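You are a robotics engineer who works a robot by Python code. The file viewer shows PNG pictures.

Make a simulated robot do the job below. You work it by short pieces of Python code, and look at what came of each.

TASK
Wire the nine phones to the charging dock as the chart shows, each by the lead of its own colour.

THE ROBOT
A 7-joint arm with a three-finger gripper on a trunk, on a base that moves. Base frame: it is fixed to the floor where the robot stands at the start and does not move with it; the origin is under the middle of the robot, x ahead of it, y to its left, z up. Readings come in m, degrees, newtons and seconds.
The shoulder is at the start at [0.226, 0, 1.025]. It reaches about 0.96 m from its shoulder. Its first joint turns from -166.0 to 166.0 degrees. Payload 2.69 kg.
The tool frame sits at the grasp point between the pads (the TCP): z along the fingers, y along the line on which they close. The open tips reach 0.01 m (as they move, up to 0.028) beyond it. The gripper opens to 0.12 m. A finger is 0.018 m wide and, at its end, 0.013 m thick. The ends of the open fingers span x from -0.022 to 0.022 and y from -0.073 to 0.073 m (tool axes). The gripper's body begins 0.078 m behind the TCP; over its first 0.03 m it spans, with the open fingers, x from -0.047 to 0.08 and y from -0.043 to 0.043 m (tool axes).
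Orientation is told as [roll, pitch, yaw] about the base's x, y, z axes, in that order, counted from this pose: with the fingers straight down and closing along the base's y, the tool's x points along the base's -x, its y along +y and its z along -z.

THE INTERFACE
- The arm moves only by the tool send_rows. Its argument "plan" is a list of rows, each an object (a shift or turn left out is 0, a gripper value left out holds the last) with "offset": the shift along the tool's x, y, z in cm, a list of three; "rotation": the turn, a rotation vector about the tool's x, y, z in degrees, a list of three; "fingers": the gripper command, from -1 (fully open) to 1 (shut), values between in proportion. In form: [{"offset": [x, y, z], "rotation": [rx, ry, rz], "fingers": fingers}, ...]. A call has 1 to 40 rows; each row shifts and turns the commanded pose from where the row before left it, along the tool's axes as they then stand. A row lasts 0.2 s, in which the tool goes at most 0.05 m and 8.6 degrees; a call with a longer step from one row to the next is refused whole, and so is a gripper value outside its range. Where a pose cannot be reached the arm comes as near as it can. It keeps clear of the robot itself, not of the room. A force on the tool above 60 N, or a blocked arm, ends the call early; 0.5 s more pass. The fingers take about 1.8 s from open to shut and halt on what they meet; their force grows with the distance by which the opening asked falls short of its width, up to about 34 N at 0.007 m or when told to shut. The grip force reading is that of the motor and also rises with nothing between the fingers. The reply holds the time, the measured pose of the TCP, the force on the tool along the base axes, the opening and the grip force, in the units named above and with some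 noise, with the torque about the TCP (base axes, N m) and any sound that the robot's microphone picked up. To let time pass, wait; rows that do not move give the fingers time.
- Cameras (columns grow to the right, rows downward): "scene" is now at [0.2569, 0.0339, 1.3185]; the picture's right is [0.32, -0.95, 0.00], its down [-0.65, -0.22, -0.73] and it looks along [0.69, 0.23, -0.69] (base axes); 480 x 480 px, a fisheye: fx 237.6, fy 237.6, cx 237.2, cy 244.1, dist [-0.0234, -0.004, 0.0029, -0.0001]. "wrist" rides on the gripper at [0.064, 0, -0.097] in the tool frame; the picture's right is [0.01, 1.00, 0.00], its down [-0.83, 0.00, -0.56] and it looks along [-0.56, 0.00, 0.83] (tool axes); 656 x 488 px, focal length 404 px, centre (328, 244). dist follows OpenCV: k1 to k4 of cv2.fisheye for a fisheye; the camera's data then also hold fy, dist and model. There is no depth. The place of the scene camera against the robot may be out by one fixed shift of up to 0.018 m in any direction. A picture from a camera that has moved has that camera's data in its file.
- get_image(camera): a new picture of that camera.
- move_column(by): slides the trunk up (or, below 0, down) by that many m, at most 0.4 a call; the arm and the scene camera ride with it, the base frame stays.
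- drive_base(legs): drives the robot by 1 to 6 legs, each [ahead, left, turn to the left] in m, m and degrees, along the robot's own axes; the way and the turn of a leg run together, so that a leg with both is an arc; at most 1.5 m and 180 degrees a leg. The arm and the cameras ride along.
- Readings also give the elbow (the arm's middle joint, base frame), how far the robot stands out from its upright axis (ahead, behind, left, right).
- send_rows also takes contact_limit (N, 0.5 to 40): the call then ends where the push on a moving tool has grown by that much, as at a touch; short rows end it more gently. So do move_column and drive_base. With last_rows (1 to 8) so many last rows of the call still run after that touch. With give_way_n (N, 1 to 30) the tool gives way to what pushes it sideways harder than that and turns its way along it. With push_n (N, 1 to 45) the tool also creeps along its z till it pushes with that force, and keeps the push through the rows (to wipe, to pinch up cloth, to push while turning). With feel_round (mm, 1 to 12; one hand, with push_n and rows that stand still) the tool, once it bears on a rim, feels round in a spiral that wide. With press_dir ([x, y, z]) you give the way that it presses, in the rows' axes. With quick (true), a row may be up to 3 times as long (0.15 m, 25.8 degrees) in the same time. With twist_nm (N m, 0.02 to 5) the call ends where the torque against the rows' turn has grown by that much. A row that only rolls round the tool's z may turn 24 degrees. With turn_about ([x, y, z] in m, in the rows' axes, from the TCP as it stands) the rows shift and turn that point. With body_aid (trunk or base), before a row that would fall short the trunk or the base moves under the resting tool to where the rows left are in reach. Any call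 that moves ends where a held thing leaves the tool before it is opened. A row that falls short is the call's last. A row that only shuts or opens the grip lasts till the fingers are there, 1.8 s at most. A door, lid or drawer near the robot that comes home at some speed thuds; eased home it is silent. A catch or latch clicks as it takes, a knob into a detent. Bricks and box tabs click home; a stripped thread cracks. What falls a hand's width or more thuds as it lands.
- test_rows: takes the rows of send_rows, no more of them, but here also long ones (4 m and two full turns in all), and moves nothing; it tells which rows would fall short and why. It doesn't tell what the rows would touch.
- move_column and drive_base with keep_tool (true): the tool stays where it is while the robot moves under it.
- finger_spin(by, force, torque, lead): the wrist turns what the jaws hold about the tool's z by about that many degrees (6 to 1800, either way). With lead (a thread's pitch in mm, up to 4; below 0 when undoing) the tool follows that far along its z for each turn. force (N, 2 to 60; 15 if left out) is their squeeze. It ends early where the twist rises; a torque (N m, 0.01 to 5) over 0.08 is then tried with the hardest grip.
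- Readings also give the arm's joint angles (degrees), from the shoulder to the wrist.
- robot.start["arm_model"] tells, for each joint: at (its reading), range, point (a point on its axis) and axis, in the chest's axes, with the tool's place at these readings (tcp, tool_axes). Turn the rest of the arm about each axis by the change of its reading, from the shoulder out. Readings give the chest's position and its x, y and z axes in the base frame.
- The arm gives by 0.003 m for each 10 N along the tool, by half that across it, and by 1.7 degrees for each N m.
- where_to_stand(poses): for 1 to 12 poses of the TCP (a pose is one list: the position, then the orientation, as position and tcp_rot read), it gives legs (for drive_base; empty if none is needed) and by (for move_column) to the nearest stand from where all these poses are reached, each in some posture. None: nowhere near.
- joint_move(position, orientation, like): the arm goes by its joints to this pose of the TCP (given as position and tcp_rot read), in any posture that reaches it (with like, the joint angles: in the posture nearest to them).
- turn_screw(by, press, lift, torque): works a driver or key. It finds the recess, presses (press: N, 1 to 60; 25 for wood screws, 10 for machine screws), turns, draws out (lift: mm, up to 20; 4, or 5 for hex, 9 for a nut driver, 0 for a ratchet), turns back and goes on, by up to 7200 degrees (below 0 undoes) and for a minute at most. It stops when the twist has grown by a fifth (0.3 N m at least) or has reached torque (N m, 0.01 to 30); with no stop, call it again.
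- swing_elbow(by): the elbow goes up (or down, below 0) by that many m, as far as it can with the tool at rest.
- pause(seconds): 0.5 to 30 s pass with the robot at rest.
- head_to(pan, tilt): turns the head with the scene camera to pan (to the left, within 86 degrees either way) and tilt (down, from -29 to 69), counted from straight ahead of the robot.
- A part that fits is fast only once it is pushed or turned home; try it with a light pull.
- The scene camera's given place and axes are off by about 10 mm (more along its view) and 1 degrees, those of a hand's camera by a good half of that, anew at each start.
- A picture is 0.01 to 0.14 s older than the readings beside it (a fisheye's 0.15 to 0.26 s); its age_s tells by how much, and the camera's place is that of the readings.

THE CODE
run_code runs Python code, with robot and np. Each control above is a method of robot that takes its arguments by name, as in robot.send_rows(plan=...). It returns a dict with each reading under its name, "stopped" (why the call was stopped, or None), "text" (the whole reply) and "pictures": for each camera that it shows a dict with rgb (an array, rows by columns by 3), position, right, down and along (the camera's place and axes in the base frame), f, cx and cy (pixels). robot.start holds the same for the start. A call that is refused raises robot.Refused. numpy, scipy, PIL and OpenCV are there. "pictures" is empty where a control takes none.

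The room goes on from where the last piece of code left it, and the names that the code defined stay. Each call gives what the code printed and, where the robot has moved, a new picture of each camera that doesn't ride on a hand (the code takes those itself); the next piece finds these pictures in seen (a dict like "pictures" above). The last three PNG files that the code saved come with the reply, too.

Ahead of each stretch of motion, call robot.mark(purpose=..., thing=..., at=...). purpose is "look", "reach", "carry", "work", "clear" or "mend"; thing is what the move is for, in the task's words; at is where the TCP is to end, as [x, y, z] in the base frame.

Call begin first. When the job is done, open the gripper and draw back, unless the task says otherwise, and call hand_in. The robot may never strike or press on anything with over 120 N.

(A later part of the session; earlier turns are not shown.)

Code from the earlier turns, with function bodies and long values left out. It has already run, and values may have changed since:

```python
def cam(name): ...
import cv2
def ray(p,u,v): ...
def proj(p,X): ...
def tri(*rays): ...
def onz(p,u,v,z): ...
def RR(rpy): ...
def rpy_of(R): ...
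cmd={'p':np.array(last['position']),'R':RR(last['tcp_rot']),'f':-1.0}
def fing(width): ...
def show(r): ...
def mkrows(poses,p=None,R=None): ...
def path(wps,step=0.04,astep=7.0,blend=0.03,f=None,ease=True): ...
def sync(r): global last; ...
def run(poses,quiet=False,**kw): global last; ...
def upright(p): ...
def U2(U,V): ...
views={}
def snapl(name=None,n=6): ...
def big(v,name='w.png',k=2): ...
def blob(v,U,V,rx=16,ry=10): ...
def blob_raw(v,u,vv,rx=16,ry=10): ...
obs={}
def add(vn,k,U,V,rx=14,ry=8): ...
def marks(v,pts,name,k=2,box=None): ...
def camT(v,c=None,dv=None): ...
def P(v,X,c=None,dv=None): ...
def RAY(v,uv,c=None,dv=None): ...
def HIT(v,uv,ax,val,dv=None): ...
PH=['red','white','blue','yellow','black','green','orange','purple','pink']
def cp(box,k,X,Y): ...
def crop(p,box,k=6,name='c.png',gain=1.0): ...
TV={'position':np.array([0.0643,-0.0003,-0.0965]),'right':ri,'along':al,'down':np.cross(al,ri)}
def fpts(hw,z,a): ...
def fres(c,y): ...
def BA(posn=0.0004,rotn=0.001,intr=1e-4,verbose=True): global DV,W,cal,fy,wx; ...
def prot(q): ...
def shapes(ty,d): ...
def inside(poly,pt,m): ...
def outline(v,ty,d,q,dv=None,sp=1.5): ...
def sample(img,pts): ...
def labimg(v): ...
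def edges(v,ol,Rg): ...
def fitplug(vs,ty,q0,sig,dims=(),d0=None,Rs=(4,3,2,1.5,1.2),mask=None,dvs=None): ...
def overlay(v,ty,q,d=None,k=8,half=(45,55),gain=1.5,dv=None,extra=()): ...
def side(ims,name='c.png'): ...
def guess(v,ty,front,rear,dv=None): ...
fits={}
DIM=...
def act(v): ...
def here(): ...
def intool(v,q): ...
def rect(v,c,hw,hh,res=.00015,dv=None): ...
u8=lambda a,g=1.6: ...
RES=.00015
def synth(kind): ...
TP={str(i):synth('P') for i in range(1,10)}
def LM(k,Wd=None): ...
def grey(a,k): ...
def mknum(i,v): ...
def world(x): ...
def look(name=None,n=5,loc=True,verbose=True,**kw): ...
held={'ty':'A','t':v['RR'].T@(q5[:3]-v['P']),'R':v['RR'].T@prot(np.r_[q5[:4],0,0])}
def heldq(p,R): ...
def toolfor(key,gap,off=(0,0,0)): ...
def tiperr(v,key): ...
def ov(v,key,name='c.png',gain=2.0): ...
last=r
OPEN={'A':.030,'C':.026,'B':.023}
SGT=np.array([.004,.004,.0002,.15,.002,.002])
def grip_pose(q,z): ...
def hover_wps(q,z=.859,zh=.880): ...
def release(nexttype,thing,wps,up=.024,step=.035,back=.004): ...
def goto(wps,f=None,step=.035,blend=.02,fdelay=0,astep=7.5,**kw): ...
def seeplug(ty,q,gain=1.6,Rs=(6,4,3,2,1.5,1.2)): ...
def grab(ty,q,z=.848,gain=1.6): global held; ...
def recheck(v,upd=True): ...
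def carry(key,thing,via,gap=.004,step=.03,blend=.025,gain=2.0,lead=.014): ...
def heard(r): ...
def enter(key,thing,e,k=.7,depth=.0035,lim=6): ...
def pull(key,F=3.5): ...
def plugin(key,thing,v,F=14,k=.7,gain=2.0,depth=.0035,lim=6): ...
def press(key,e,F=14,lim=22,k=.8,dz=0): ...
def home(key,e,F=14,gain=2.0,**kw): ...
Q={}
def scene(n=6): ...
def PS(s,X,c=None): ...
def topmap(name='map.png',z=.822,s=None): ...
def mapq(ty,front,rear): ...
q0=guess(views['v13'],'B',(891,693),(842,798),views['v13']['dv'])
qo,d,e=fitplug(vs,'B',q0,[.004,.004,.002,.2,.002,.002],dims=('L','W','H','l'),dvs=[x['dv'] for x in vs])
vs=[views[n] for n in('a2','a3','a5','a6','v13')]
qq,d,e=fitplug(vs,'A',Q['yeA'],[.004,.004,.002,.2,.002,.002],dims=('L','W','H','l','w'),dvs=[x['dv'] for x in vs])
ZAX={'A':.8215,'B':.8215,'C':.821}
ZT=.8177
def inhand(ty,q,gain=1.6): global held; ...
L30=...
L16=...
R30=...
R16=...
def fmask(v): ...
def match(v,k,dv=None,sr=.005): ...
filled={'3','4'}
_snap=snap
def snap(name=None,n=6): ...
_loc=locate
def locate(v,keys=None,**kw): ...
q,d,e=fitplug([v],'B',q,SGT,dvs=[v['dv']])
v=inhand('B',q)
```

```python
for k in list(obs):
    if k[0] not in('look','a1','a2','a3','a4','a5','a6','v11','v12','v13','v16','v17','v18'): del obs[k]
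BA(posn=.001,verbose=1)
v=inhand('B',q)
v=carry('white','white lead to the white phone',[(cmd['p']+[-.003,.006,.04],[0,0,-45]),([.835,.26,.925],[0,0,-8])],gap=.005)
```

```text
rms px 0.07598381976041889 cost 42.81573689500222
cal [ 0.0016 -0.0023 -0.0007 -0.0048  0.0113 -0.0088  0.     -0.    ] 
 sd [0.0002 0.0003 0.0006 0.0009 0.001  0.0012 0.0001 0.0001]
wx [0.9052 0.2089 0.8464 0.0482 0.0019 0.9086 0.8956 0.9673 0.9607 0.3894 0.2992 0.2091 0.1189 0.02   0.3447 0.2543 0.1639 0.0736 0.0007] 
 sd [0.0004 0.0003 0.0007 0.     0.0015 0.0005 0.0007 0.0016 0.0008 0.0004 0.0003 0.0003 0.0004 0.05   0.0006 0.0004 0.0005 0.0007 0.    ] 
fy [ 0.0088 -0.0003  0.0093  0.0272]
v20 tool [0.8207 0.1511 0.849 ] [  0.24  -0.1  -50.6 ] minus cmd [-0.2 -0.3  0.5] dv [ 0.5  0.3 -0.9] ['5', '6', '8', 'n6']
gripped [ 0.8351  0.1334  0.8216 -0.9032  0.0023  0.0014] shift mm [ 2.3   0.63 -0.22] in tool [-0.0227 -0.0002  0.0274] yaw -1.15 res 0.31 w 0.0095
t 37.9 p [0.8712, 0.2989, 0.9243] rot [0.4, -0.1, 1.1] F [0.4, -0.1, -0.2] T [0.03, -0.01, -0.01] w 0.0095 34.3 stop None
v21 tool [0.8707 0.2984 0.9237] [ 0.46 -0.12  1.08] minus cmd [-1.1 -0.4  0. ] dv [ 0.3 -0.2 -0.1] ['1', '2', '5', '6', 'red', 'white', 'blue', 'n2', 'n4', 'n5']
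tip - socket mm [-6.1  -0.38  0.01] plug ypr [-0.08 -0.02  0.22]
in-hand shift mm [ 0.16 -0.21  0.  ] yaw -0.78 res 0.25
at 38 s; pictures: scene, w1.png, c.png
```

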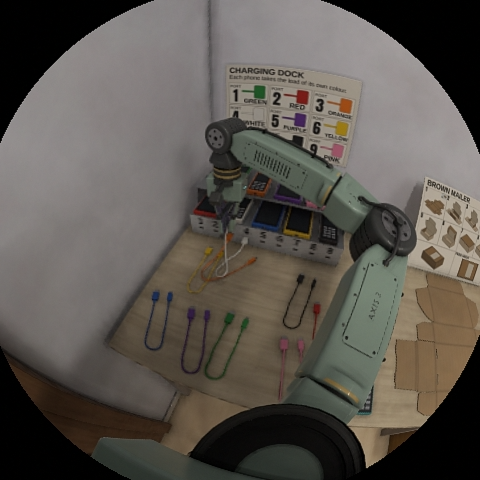

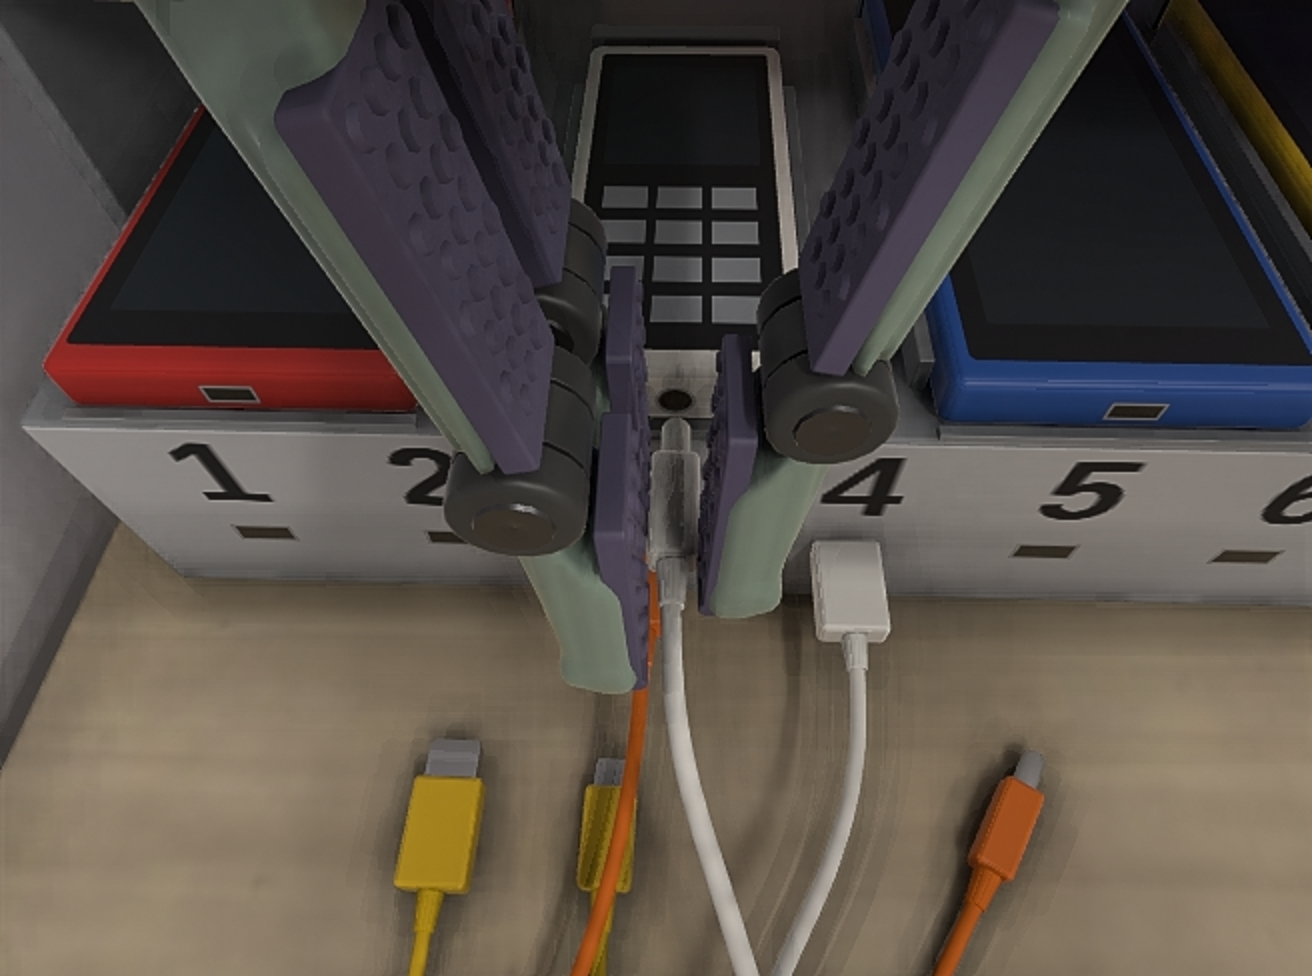

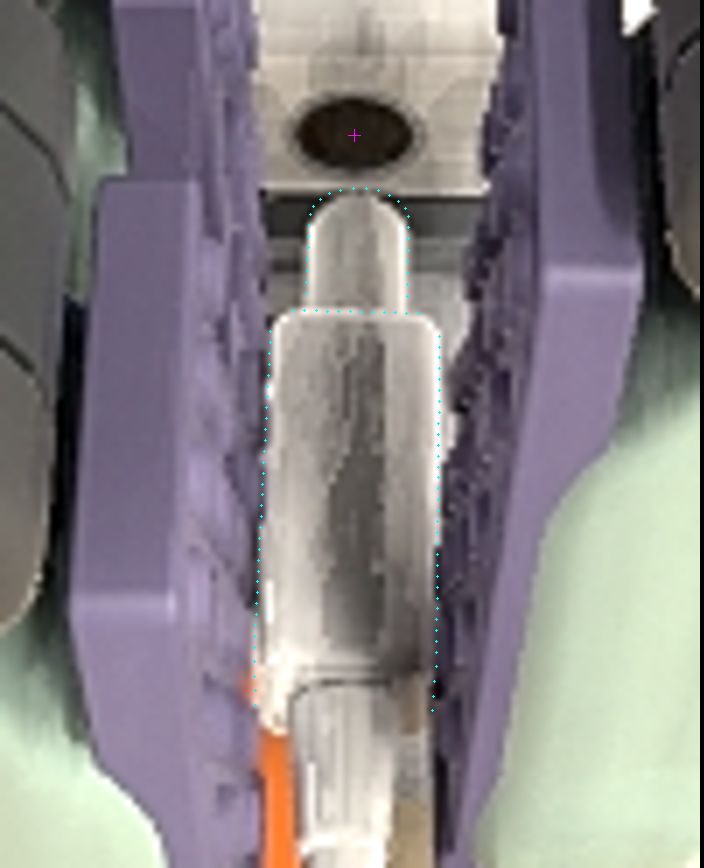

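```python
vs=[views[n] for n in('a2','a3','a5','a6','v13')]
for x in vs: locate(x,verbose=False)
qq,d,e=fitplug(vs+[v],'A',Q['yeA'],[.004,.004,.002,.2,.002,.002],dvs=[x['dv'] for x in vs+[v]]);print(qq,e);Q['yeA']=qq
dz=qq[2]-ZAX['A'];ZAX={k:x+dz for k,x in ZAX.items()};ZT+=dz;print(ZAX)
def deeper(dzt):
    """slide the held plug along its viewing ray by dzt in tool z"""
    o=camT(TV)[0];d=held['t']-o;held['t']=held['t']+d*dzt/d[2]
deeper(-dz)
v,e=plugin('white','white lead into the white phone',v,F=12,gain=1.6)
```

```text
[ 0.8526  0.3507  0.8219 -0.0086  0.0027 -0.0047] 0.18801274832307585
{'A': np.float64(0.8218615983143153), 'B': np.float64(0.8218615983143153), 'C': np.float64(0.8213615983143152)}
tip - socket mm [-6.36 -0.38  0.37] plug ypr [-0.08 -0.02  0.22]
t 39.0 p [0.8797, 0.2981, 0.9237] rot [0.3, 0.2, 1.1] F [-1.8, -0.5, -0.5] T [0.04, 0.07, -0.01] w 0.0095 33.7 stop None
[]
v22 tool [0.8786 0.2988 0.9235] [0.39 0.04 1.12] minus cmd [-2.   0.1  0.1] dv [-0.4  0.7 -0.4] ['1', '2', '5', '6', 'red', 'blue', 'n2', 'n4', 'n5']
tip - socket mm [ 1.46 -0.03  0.13] plug ypr [-0.04  0.14  0.15]
t 40.4 p [0.8887, 0.2995, 0.9239] rot [0.1, 0.8, 1.2] F [-13.2, -2.8, 0.5] T [-0.07, 0.29, -0.01] w 0.0095 33.6 stop None
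['heard: snap'] None
v23 tool [0.8874 0.2991 0.923 ] [0.22 0.64 1.24] minus cmd [-2.7  0.3 -0.5] dv [-0.2  0.3 -0.1] ['1', '2', '5', '6', 'red', 'blue', 'n2', 'n4', 'n5']
tip - socket mm [ 9.92  0.26 -0.66] plug ypr [ 0.08  0.74 -0.04]
t 41.3 p [0.8853, 0.2988, 0.9251] rot [0.4, -0.2, 1.2] F [2.6, 0.6, -1.0] T [0.01, -0.03, 0.06] w 0.0095 34.2 stop None
[] [1.66, 0.71, -1.4]
v24 tool [0.8861 0.2986 0.9232] [ 0.43 -0.22  1.11] minus cmd [ 5.4 -0.5  0.2] dv [ 0.4  1.2 -0. ] ['1', '2', '5', '6', 'red', 'blue', 'n2', 'n4', 'n5']
tip - socket mm [ 9.02 -0.21 -0.01] plug ypr [-0.04 -0.12  0.19]
HOME
at 41 s; pictures: scene, c.png
```

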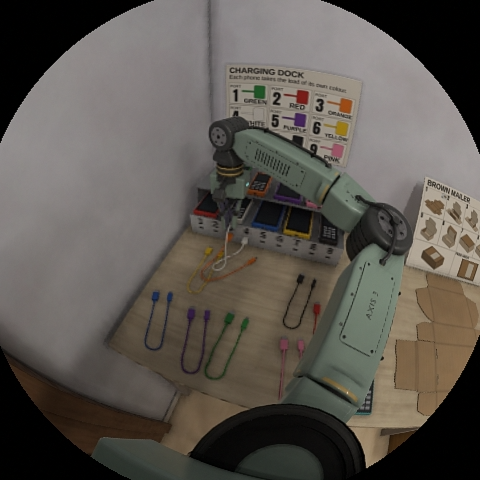

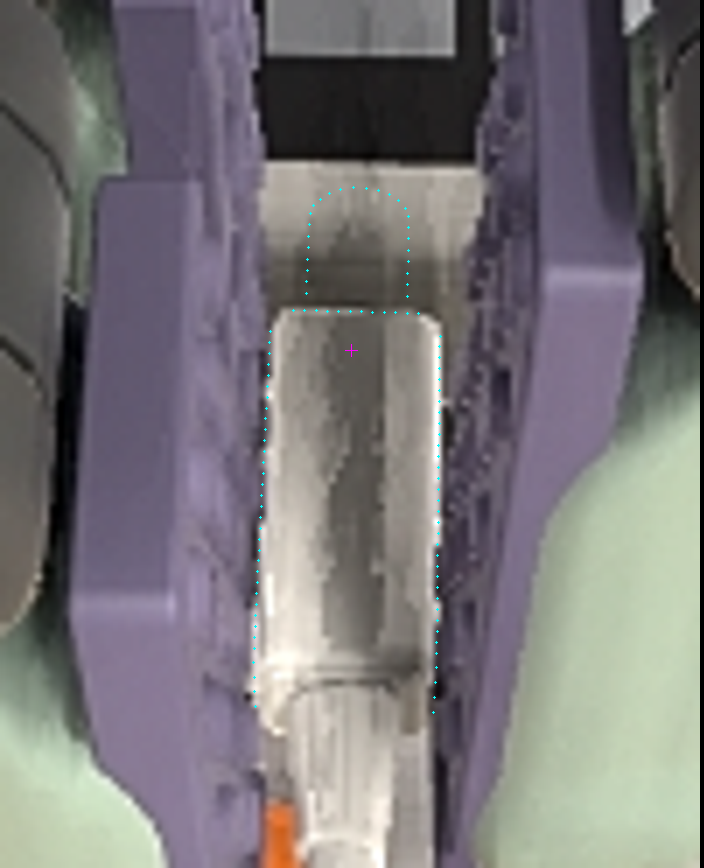

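```python
filled.add('white')
def topview(v,c,hx,hy,z,res=.0001):
    yy,xx=np.meshgrid(c[1]-np.arange(-hy,hy,res),c[0]-np.arange(-hx,hx,res))
    uv=P(v,np.c_[xx.ravel(),yy.ravel(),np.full(xx.size,z)],dv=v['dv']).reshape(xx.shape+(2,)).astype(np.float32)-.5
    return u8(cv2.remap(v['rgb'],uv[...,0],uv[...,1],cv2.INTER_CUBIC).astype(float),1.6)
side([topview(views[n],W['white']+[.005,0,0],.03,.012,W['white'][2]+.0075) for n in('v21','v22','v23','v24')],'c1.png')
topmap();
```

```text
at 41 s; pictures: c1.png, map.png
```

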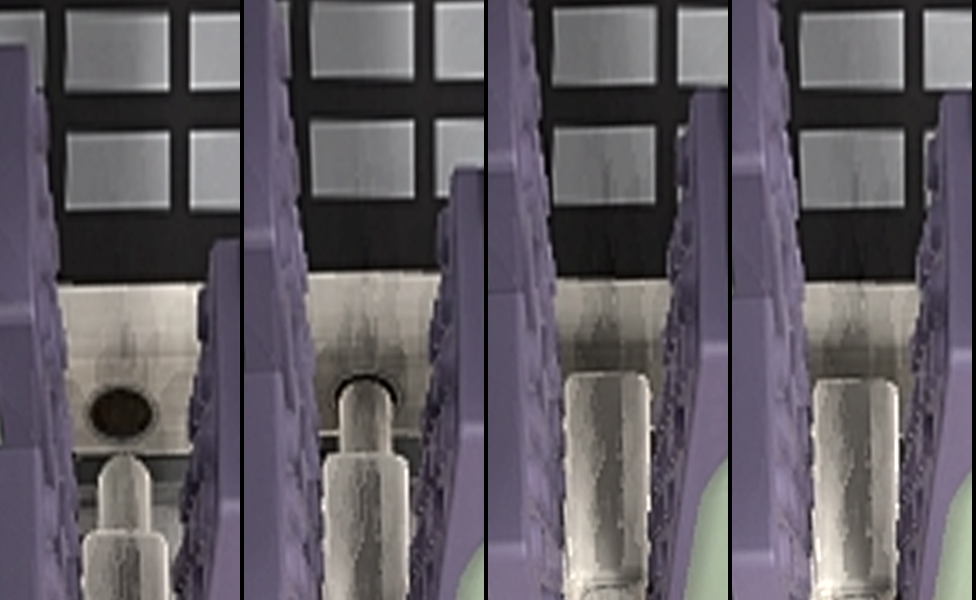

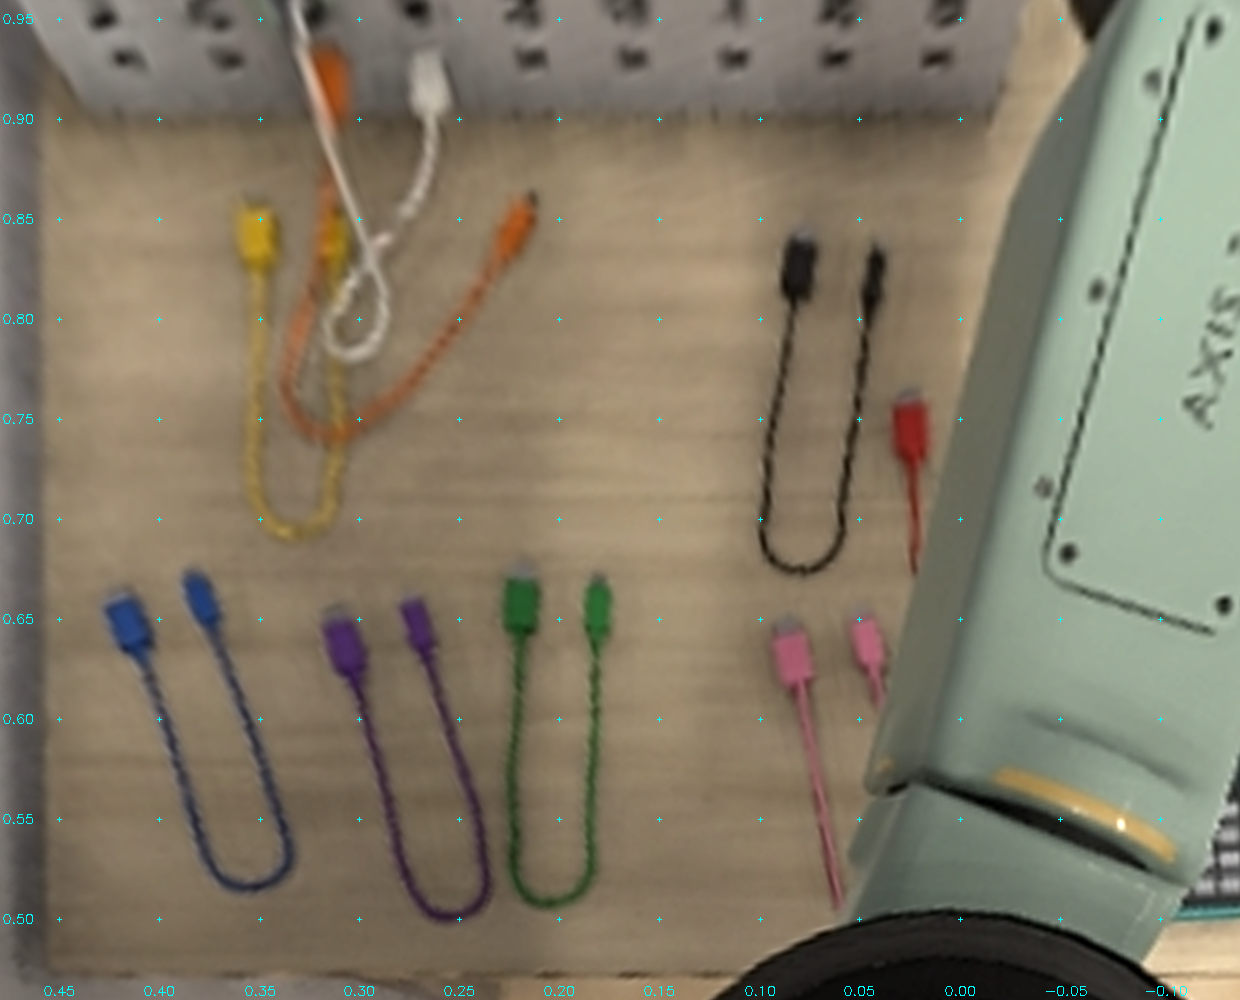

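```python
BACK=.0238
q=Q['orB'].copy();q[2]=ZAX['B']
g,R=grip_pose(q,.861)
wps=release('B','white lead',[([g[0]+.01,g[1]-.004,.945],R),(g+[0,0,.02],R),(g,R)])
robot.mark(purpose='reach',thing='orange lead, phone plug',at=list(grip_pose(q,.848)[0]))
goto(wps,f=fing(OPEN['B']),fdelay=2)
v,q=seeplug('B',q)
```

```text
t 44.1 p [0.8338, 0.229, 0.8623] rot [-0.4, -0.1, -29.7] F [0.4, -0.4, 1.2] T [0.01, 0.01, -0.02] w 0.0228 0.1 stop None
v25 tool [0.8336 0.2281 0.8613] [ -0.25   0.01 -29.54] minus cmd [-1.  -0.2  0.3] dv [0.9 0.6 1.4] ['5', '6', '9', 'n3', 'n5', 'n6']
plug [ 0.8552  0.2161  0.822  -0.5505  0.0004  0.0005] yaw -31.5 res 0.23 moved [-0.  -0.4  0.1]
at 44 s; pictures: scene, w1.png, c.png
```

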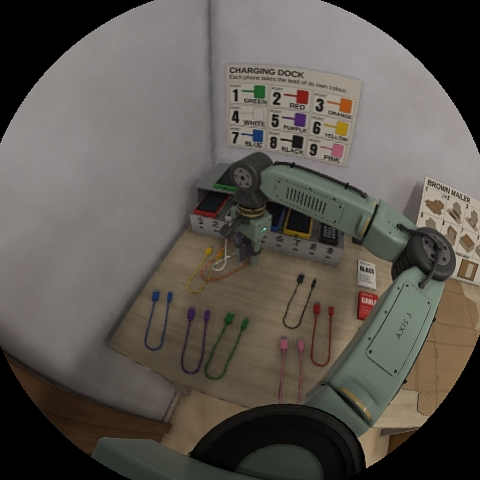

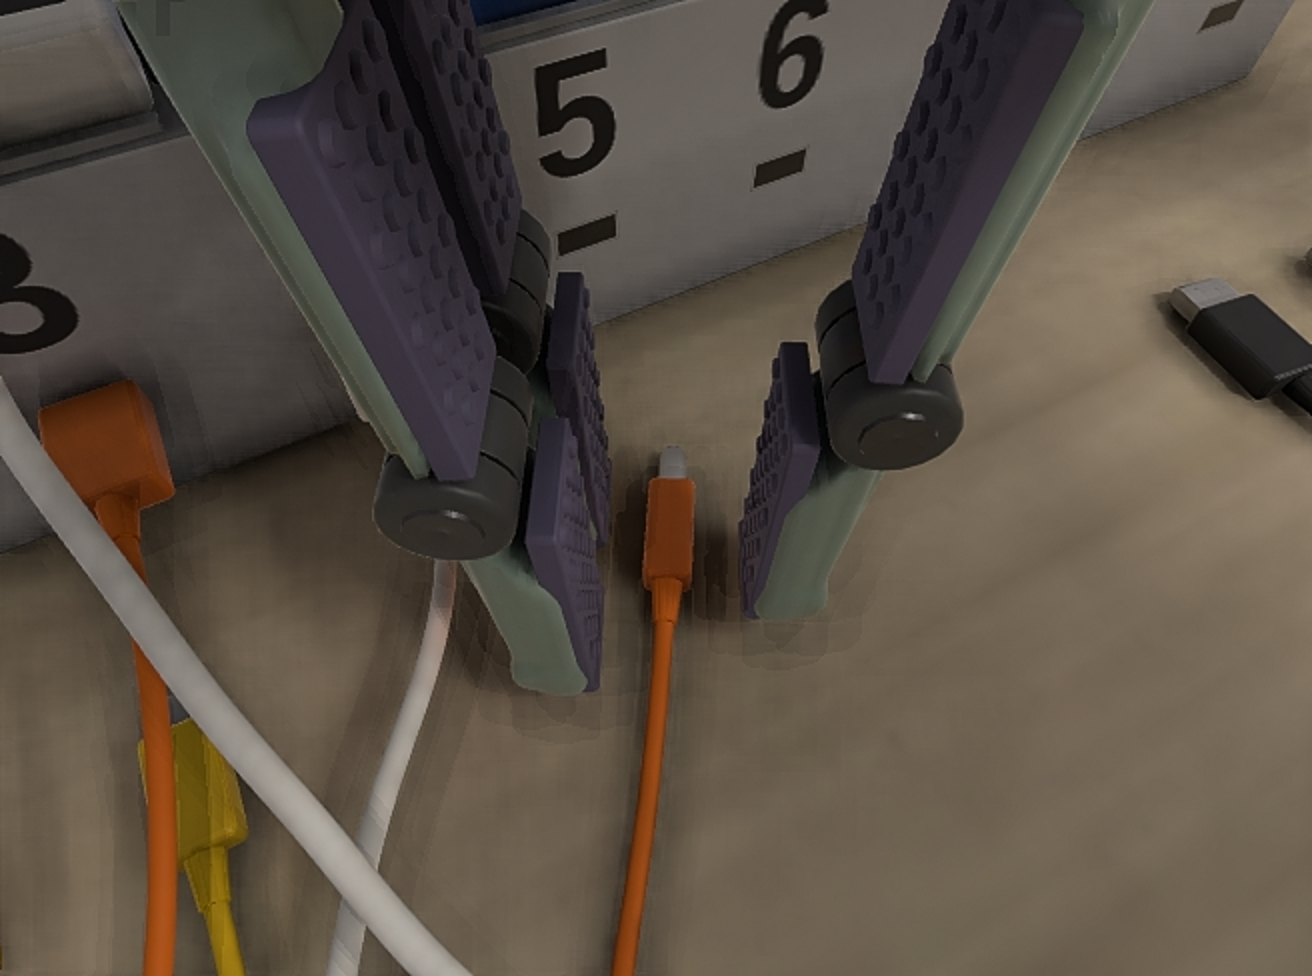

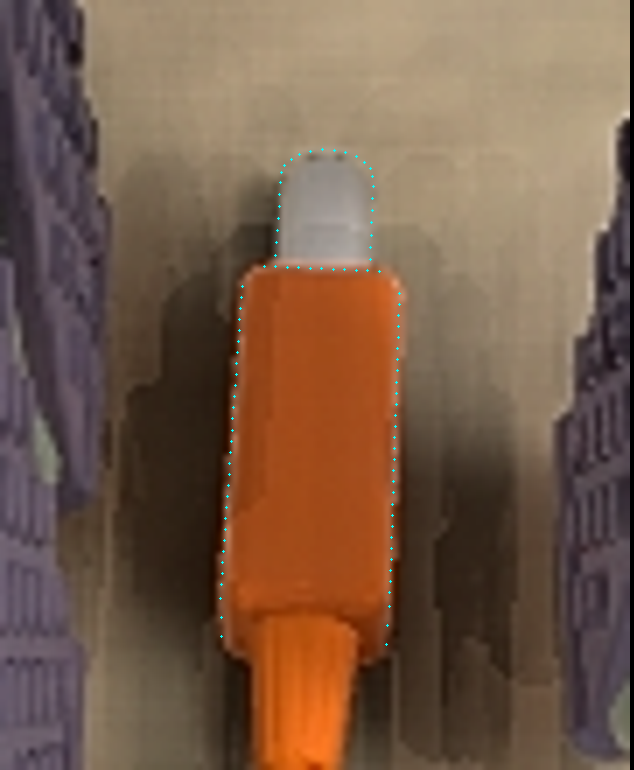

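```python
v=grab('B',q,z=.8483)
```

```text
t 45.4 p [0.8358, 0.2296, 0.848] rot [0.0, 0.3, -31.4] F [0.6, 0.1, 0.5] T [-0.06, -0.04, -0.01] w 0.0228 0.1 stop None
t 46.4 p [0.8356, 0.2296, 0.848] rot [0.0, 0.3, -31.4] F [-0.3, 0.5, -0.5] T [0.04, 0.0, -0.05] w 0.0092 33.9 stop None
v26 tool [0.8355 0.2288 0.8475] [  0.04   0.39 -31.43] minus cmd [ 0.6  0.2 -0.8] dv [ 1.4  0.6 -1.3] ['5', '6', 'n5']
gripped [ 0.8556  0.2162  0.8221 -0.5703  0.0007  0.0007] shift mm [0.39 0.1  0.07] in tool [-0.0238 -0.0003  0.0252] yaw -1.24 res 0.21 w 0.0092
at 46 s; pictures: scene, w1.png, c.png
```

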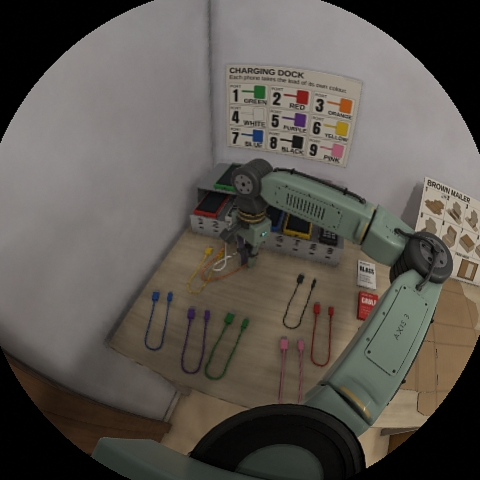

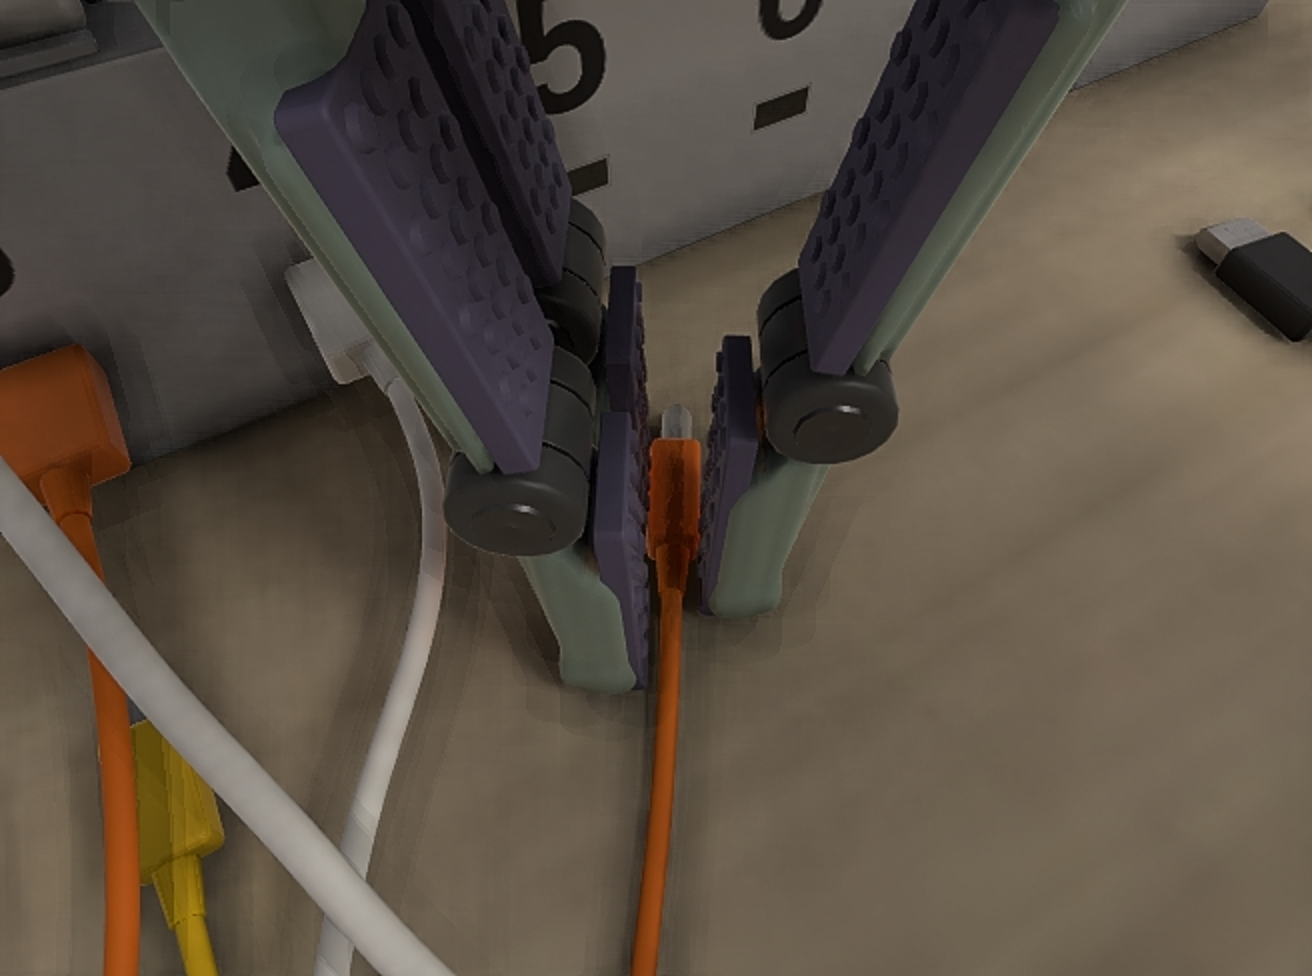

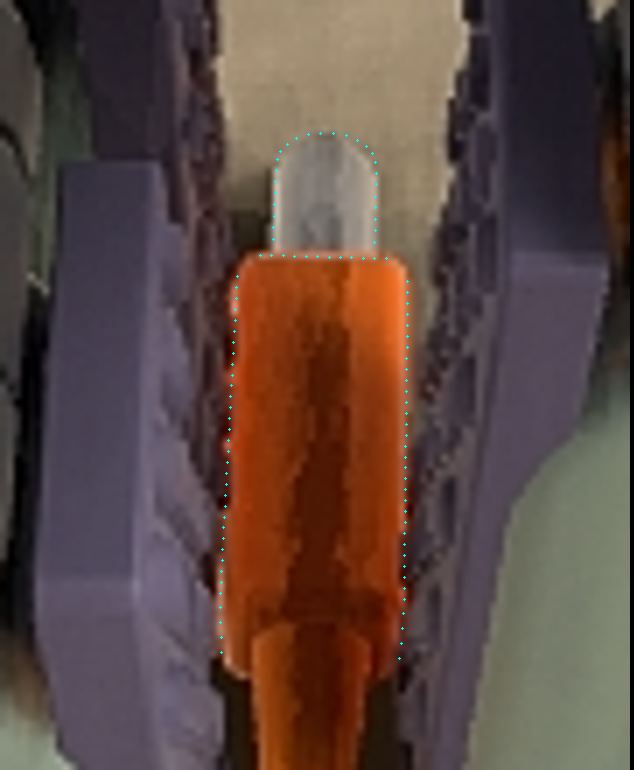

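```python
v=carry('orange','orange lead to the orange phone',[(cmd['p']+[-.002,-.002,.05],[0,0,-25]),([.865,.24,.985],[0,0,-3])],gap=.012,gain=1.5,blend=.04)
```

```text
t 48.6 p [0.9214, 0.2549, 0.9877] rot [-0.2, 0.4, 1.1] F [0.5, -0.1, -0.2] T [0.0, -0.03, 0.0] w 0.0092 33.8 stop None
v27 tool [0.922  0.2546 0.9882] [-0.08  0.52  1.14] minus cmd [-0.7  0.6  1.4] dv [1.1 0.6 0.4] ['1', '2', '5', '6', '7', 'green', 'orange', 'purple', 'n2', 'n6']
tip - socket mm [-12.76   0.4    1.28] plug ypr [-0.1   0.13 -0.12]
in-hand shift mm [-0.08 -0.18 -0.01] yaw -0.2 res 0.24
at 49 s; pictures: scene, w1.png, c.png
```

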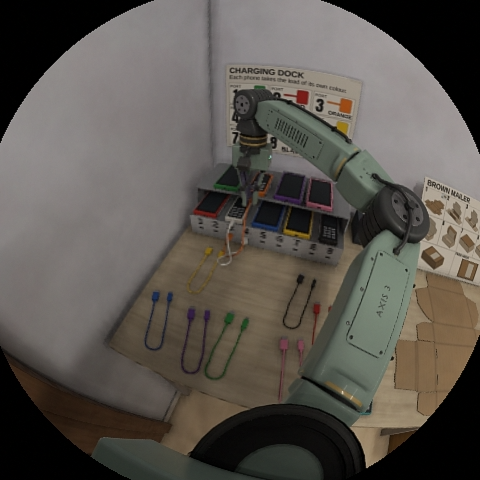

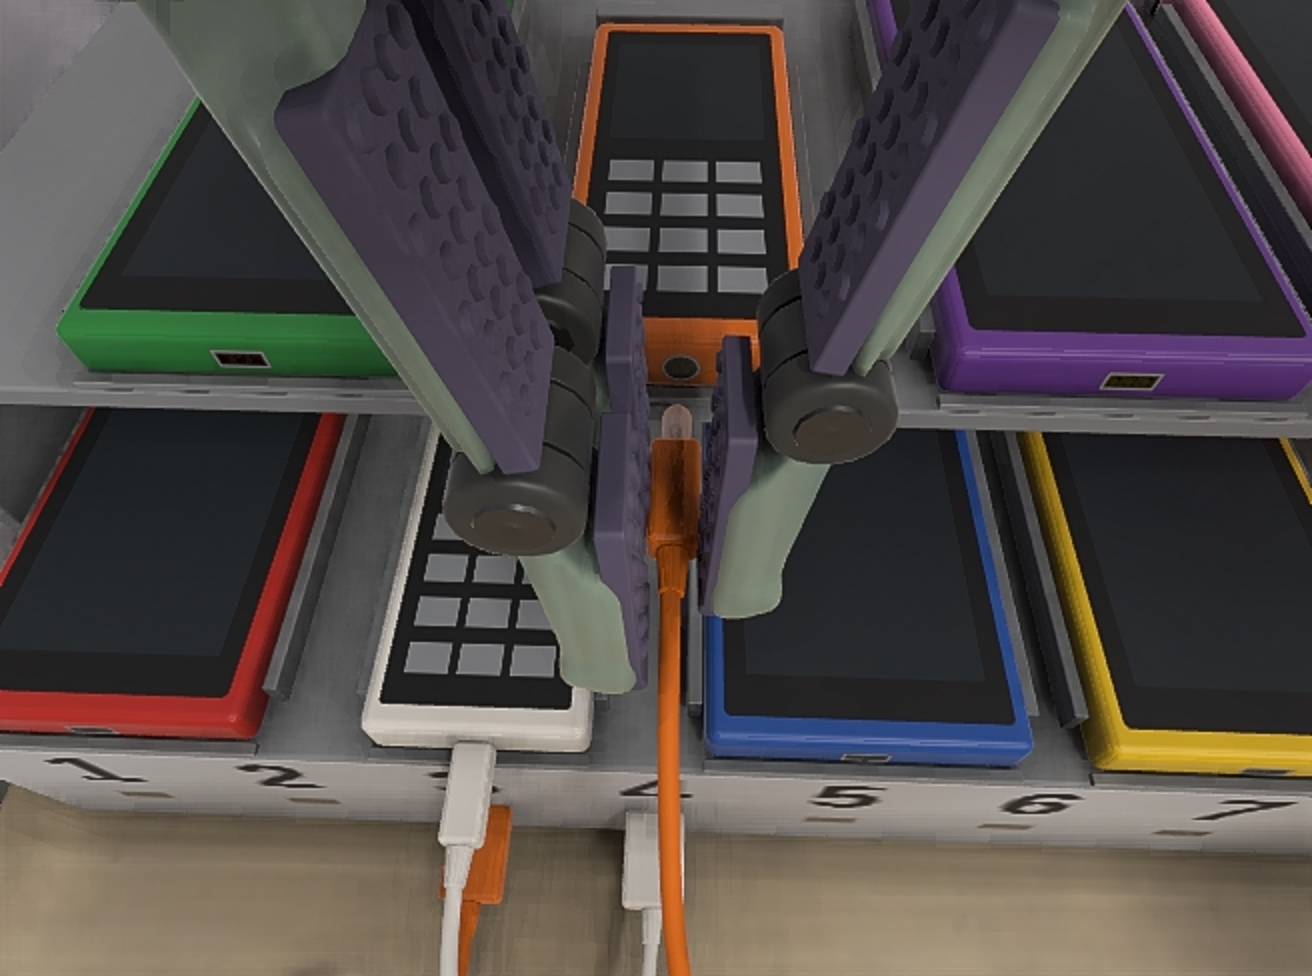

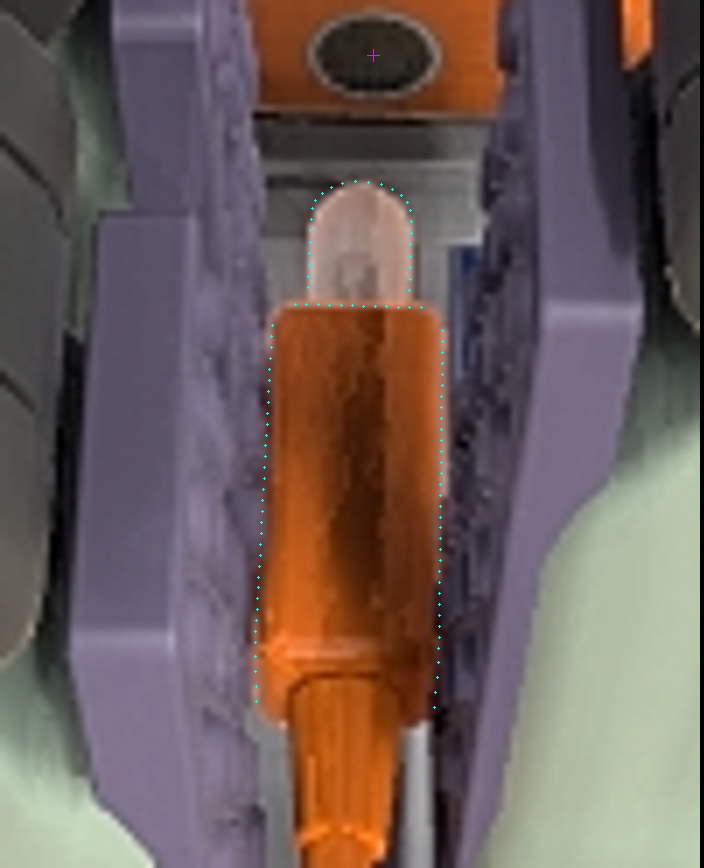

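```python
keep={'look','a1','a2','a3','a4','a5','a6','v11','v12','v13','v16','v17','v18','v21','v25','v27'}
def refine(v):
    global ZAX,ZT
    keep.add(v['name'])
    for k in list(obs):
        if k[0] not in keep: del obs[k]
    z0=wx[2];BA(posn=.001,verbose=1);dz=wx[2]-z0;ZAX={k:x+dz for k,x in ZAX.items()};ZT+=dz
    locate(v,verbose=False);cmd['p'],cmd['R']=v['P'].copy(),v['RR'].copy()
refine(v);e=tiperr(v,'orange')
def closer(key,v,gap=.003,k=.8,gain=1.6):
    e=tiperr(v,key)/1000;p=cmd['p']-np.array([e[0]+gap,k*e[1],k*e[2]]);R=cmd['R']
    ps=path([(p-[.002,0,0],R),(p,R)],step=.006,blend=.001);run(ps)
    v=look();tiperr(v,key);ov(v,key,gain=gain);return v
v=closer('orange',v)
```

```text
rms px 0.08571002455144525 cost 62.221609272769
cal [ 0.0016 -0.0023 -0.0008 -0.0052  0.0115 -0.0087  0.     -0.    ] 
 sd [0.0002 0.0003 0.0006 0.0008 0.0009 0.0012 0.0001 0.0001]
wx [0.905  0.2089 0.8465 0.0482 0.0021 0.9085 0.8956 0.9665 0.9609 0.3894 0.2992 0.209  0.1188 0.02   0.3445 0.2542 0.1639 0.0738 0.0007] 
 sd [0.0004 0.0003 0.0007 0.     0.0015 0.0004 0.0007 0.0004 0.0007 0.0003 0.0003 0.0003 0.0003 0.05   0.0004 0.0003 0.0004 0.0004 0.    ] 
fy [ 0.0088 -0.0003  0.0093  0.0272]
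tip - socket mm [-12.45   0.39   0.92] plug ypr [-0.09  0.02 -0.12]
tip - socket mm [-12.45   0.39   0.92] plug ypr [-0.09  0.02 -0.12]
t 49.3 p [0.9306, 0.2543, 0.9859] rot [-0.1, 0.5, 1.0] F [0.7, -0.2, 0.5] T [0.01, -0.02, 0.0] w 0.0092 34.3 stop None
v28 tool [0.9314 0.2538 0.9868] [-0.13  0.41  1.06] minus cmd [ 0.4 -0.4 -0.5] dv [0.5 0.3 0.4] ['5', '6', '7', 'green', 'orange', 'purple', 'n2', 'n6']
tip - socket mm [-2.59 -0.4  -0.29] plug ypr [-0.18  0.02 -0.17]
at 49 s; pictures: scene, c.png
```

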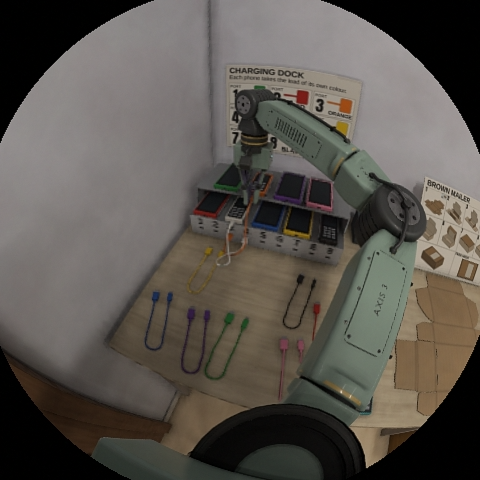

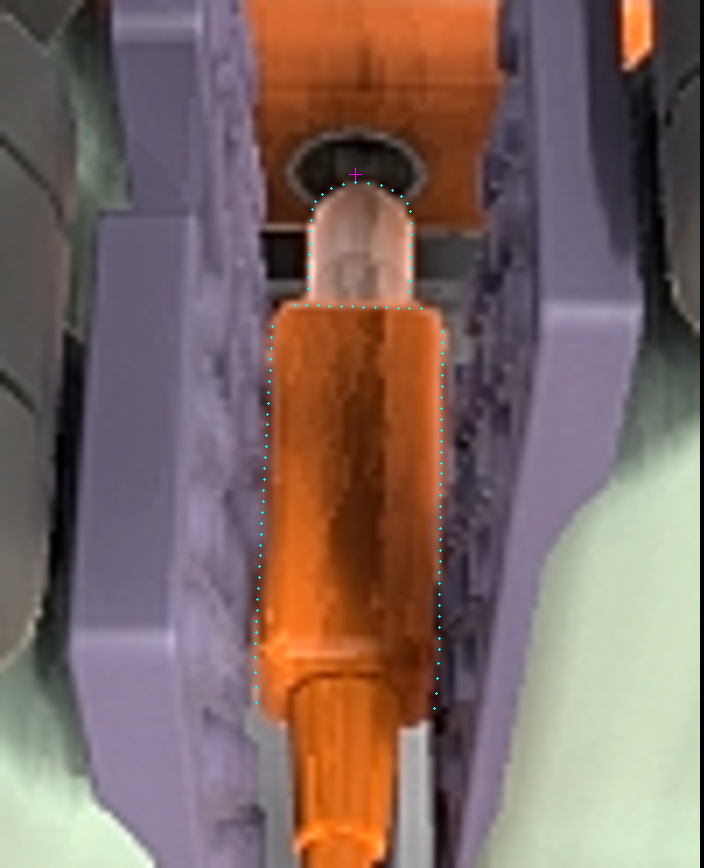

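```python
def plugin(key,thing,v,F=14,k=.7,gain=1.7,depth=.0035,lim=6,Fp=None):
    Fp=Fp or (2.8 if key in PH else 3.5)
    e=tiperr(v,key)
    v,e,r=enter(key,thing,e,k,depth,lim)
    if e[0]>1.0+(.9 if key in PH and -r['ft_force'][0]>3 else 0):
        v,e,r=press(key,e,F)
        if any('snap' in h for h in heard(r)) and e[0]>DIM[held['ty']]['l']*1000-1.2: filled.add(key);v,e,r=pull(key,Fp);print('HOME')
    ov(v,key,gain=gain);return v,e
v,e=plugin('orange','orange lead into the orange phone',v,F=12,gain=1.5)
topmap();
```

```text
tip - socket mm [-2.59 -0.4  -0.29] plug ypr [-0.18  0.02 -0.17]
t 50.6 p [0.9365, 0.2553, 0.9867] rot [-0.2, 0.6, 1.0] F [-3.7, -1.8, 0.2] T [-0.05, 0.09, -0.1] w 0.0092 33.7 stop None
[]
v29 tool [0.9357 0.255  0.9878] [-0.24  0.66  0.95] minus cmd [-1.8  0.9  0.8] dv [ 0.2 -0.1  0.1] ['green', 'purple', 'n2']
tip - socket mm [1.56 0.7  0.53] plug ypr [-0.29  0.26 -0.29]
at 51 s; pictures: scene, c.png, map.png
```

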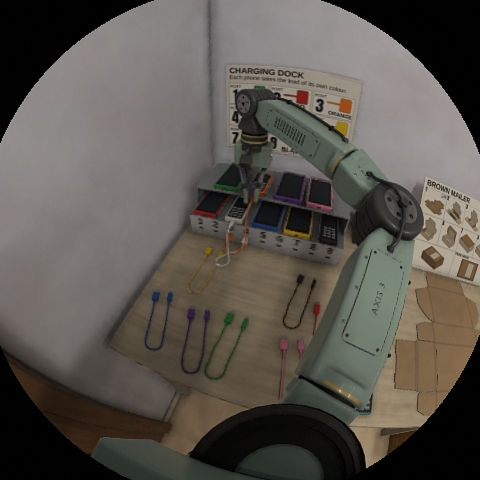

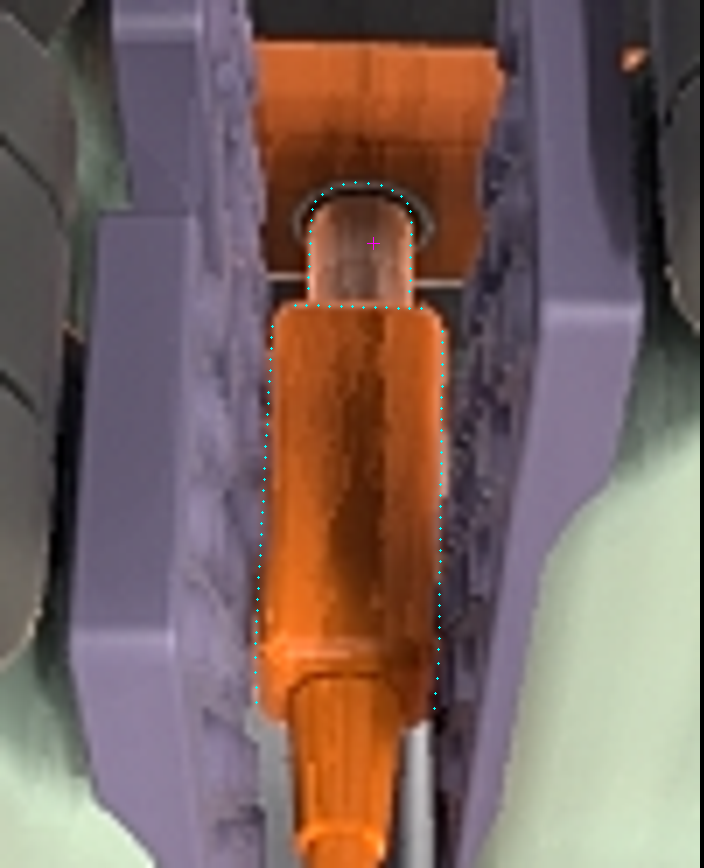

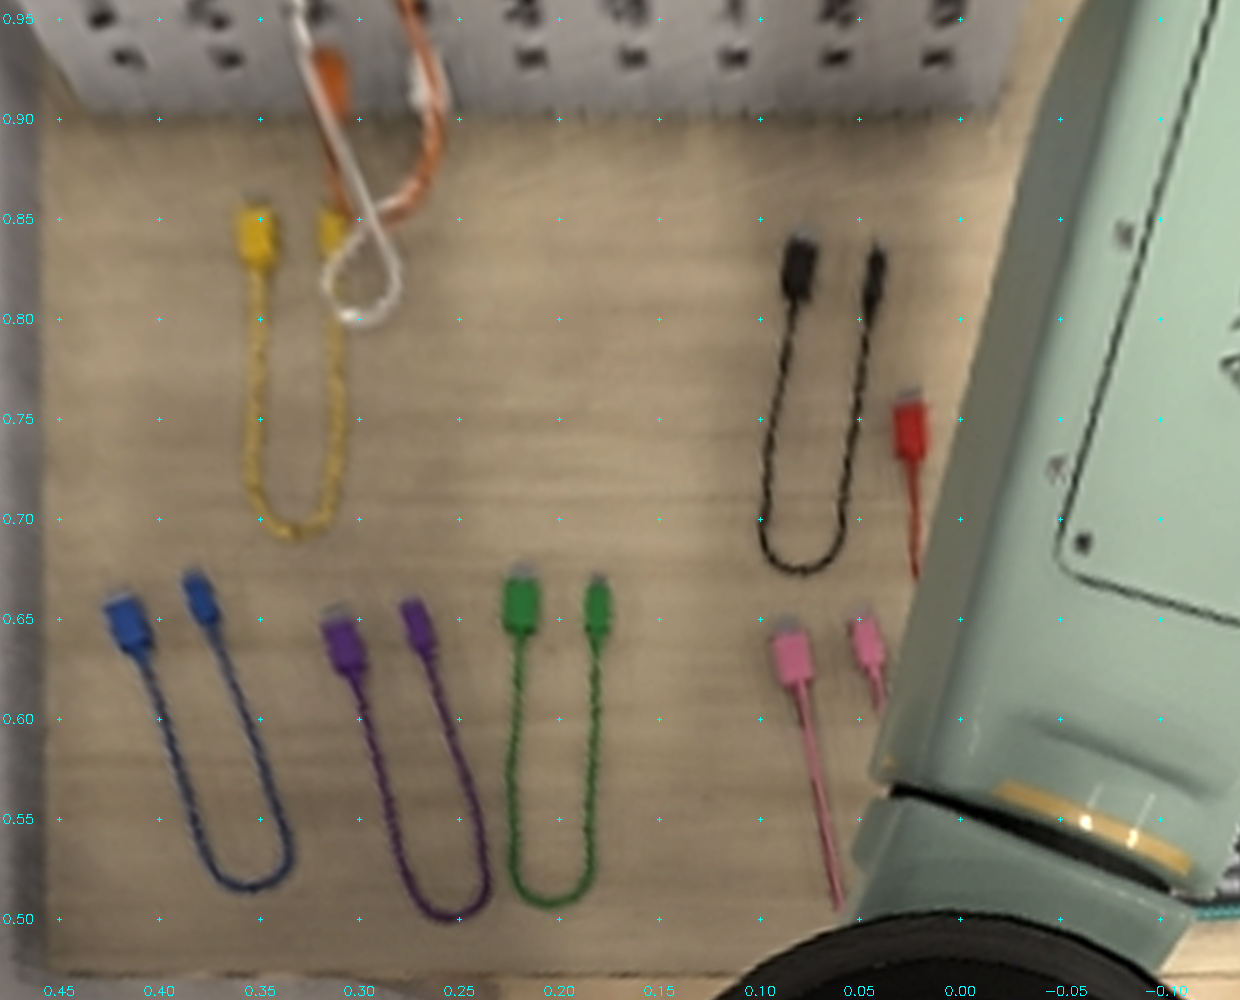

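```python
def home(key,e,F=14,gain=1.7,Fp=None,**kw):
    Fp=Fp or (2.8 if key in PH else 3.5)
    v,e,r=press(key,e,F,**kw)
    if any('snap' in h for h in heard(r)) and e[0]>DIM[held['ty']]['l']*1000-1.2: filled.add(key);v,e,r=pull(key,Fp);print('HOME')
    ov(v,key,gain=gain);return v,e
v,e=home('orange',e,F=13,k=.6,dz=-.0003,lim=16,gain=1.5)
```

```text
t 52.0 p [0.9443, 0.2548, 0.9888] rot [-0.4, 0.8, 1.4] F [-12.0, -1.8, -2.0] T [-0.05, 0.29, -0.05] w 0.0092 33.8 stop None
['heard: snap'] None
v30 tool [0.9438 0.2546 0.9874] [-0.34  0.78  1.29] minus cmd [-2.9  0.1 -0.1] dv [ 0.2 -0.1 -0.1] ['green', 'purple']
tip - socket mm [9.6  0.49 0.03] plug ypr [ 0.05  0.38 -0.39]
t 52.9 p [0.9423, 0.2543, 0.9874] rot [-0.4, -0.1, 1.2] F [-0.6, -0.2, 0.0] T [-0.02, 0.01, 0.02] w 0.0092 34.2 stop None
[] [-0.21, 0.43, -0.34]
v31 tool [0.9428 0.2545 0.9869] [-0.25  0.06  1.22] minus cmd [ 5.  -0.2 -0.4] dv [ 0.   0.1 -0.6] ['green', 'purple']
tip - socket mm [8.98 0.35 0.01] plug ypr [-0.02 -0.33 -0.28]
HOME
at 53 s; pictures: scene, c.png
```

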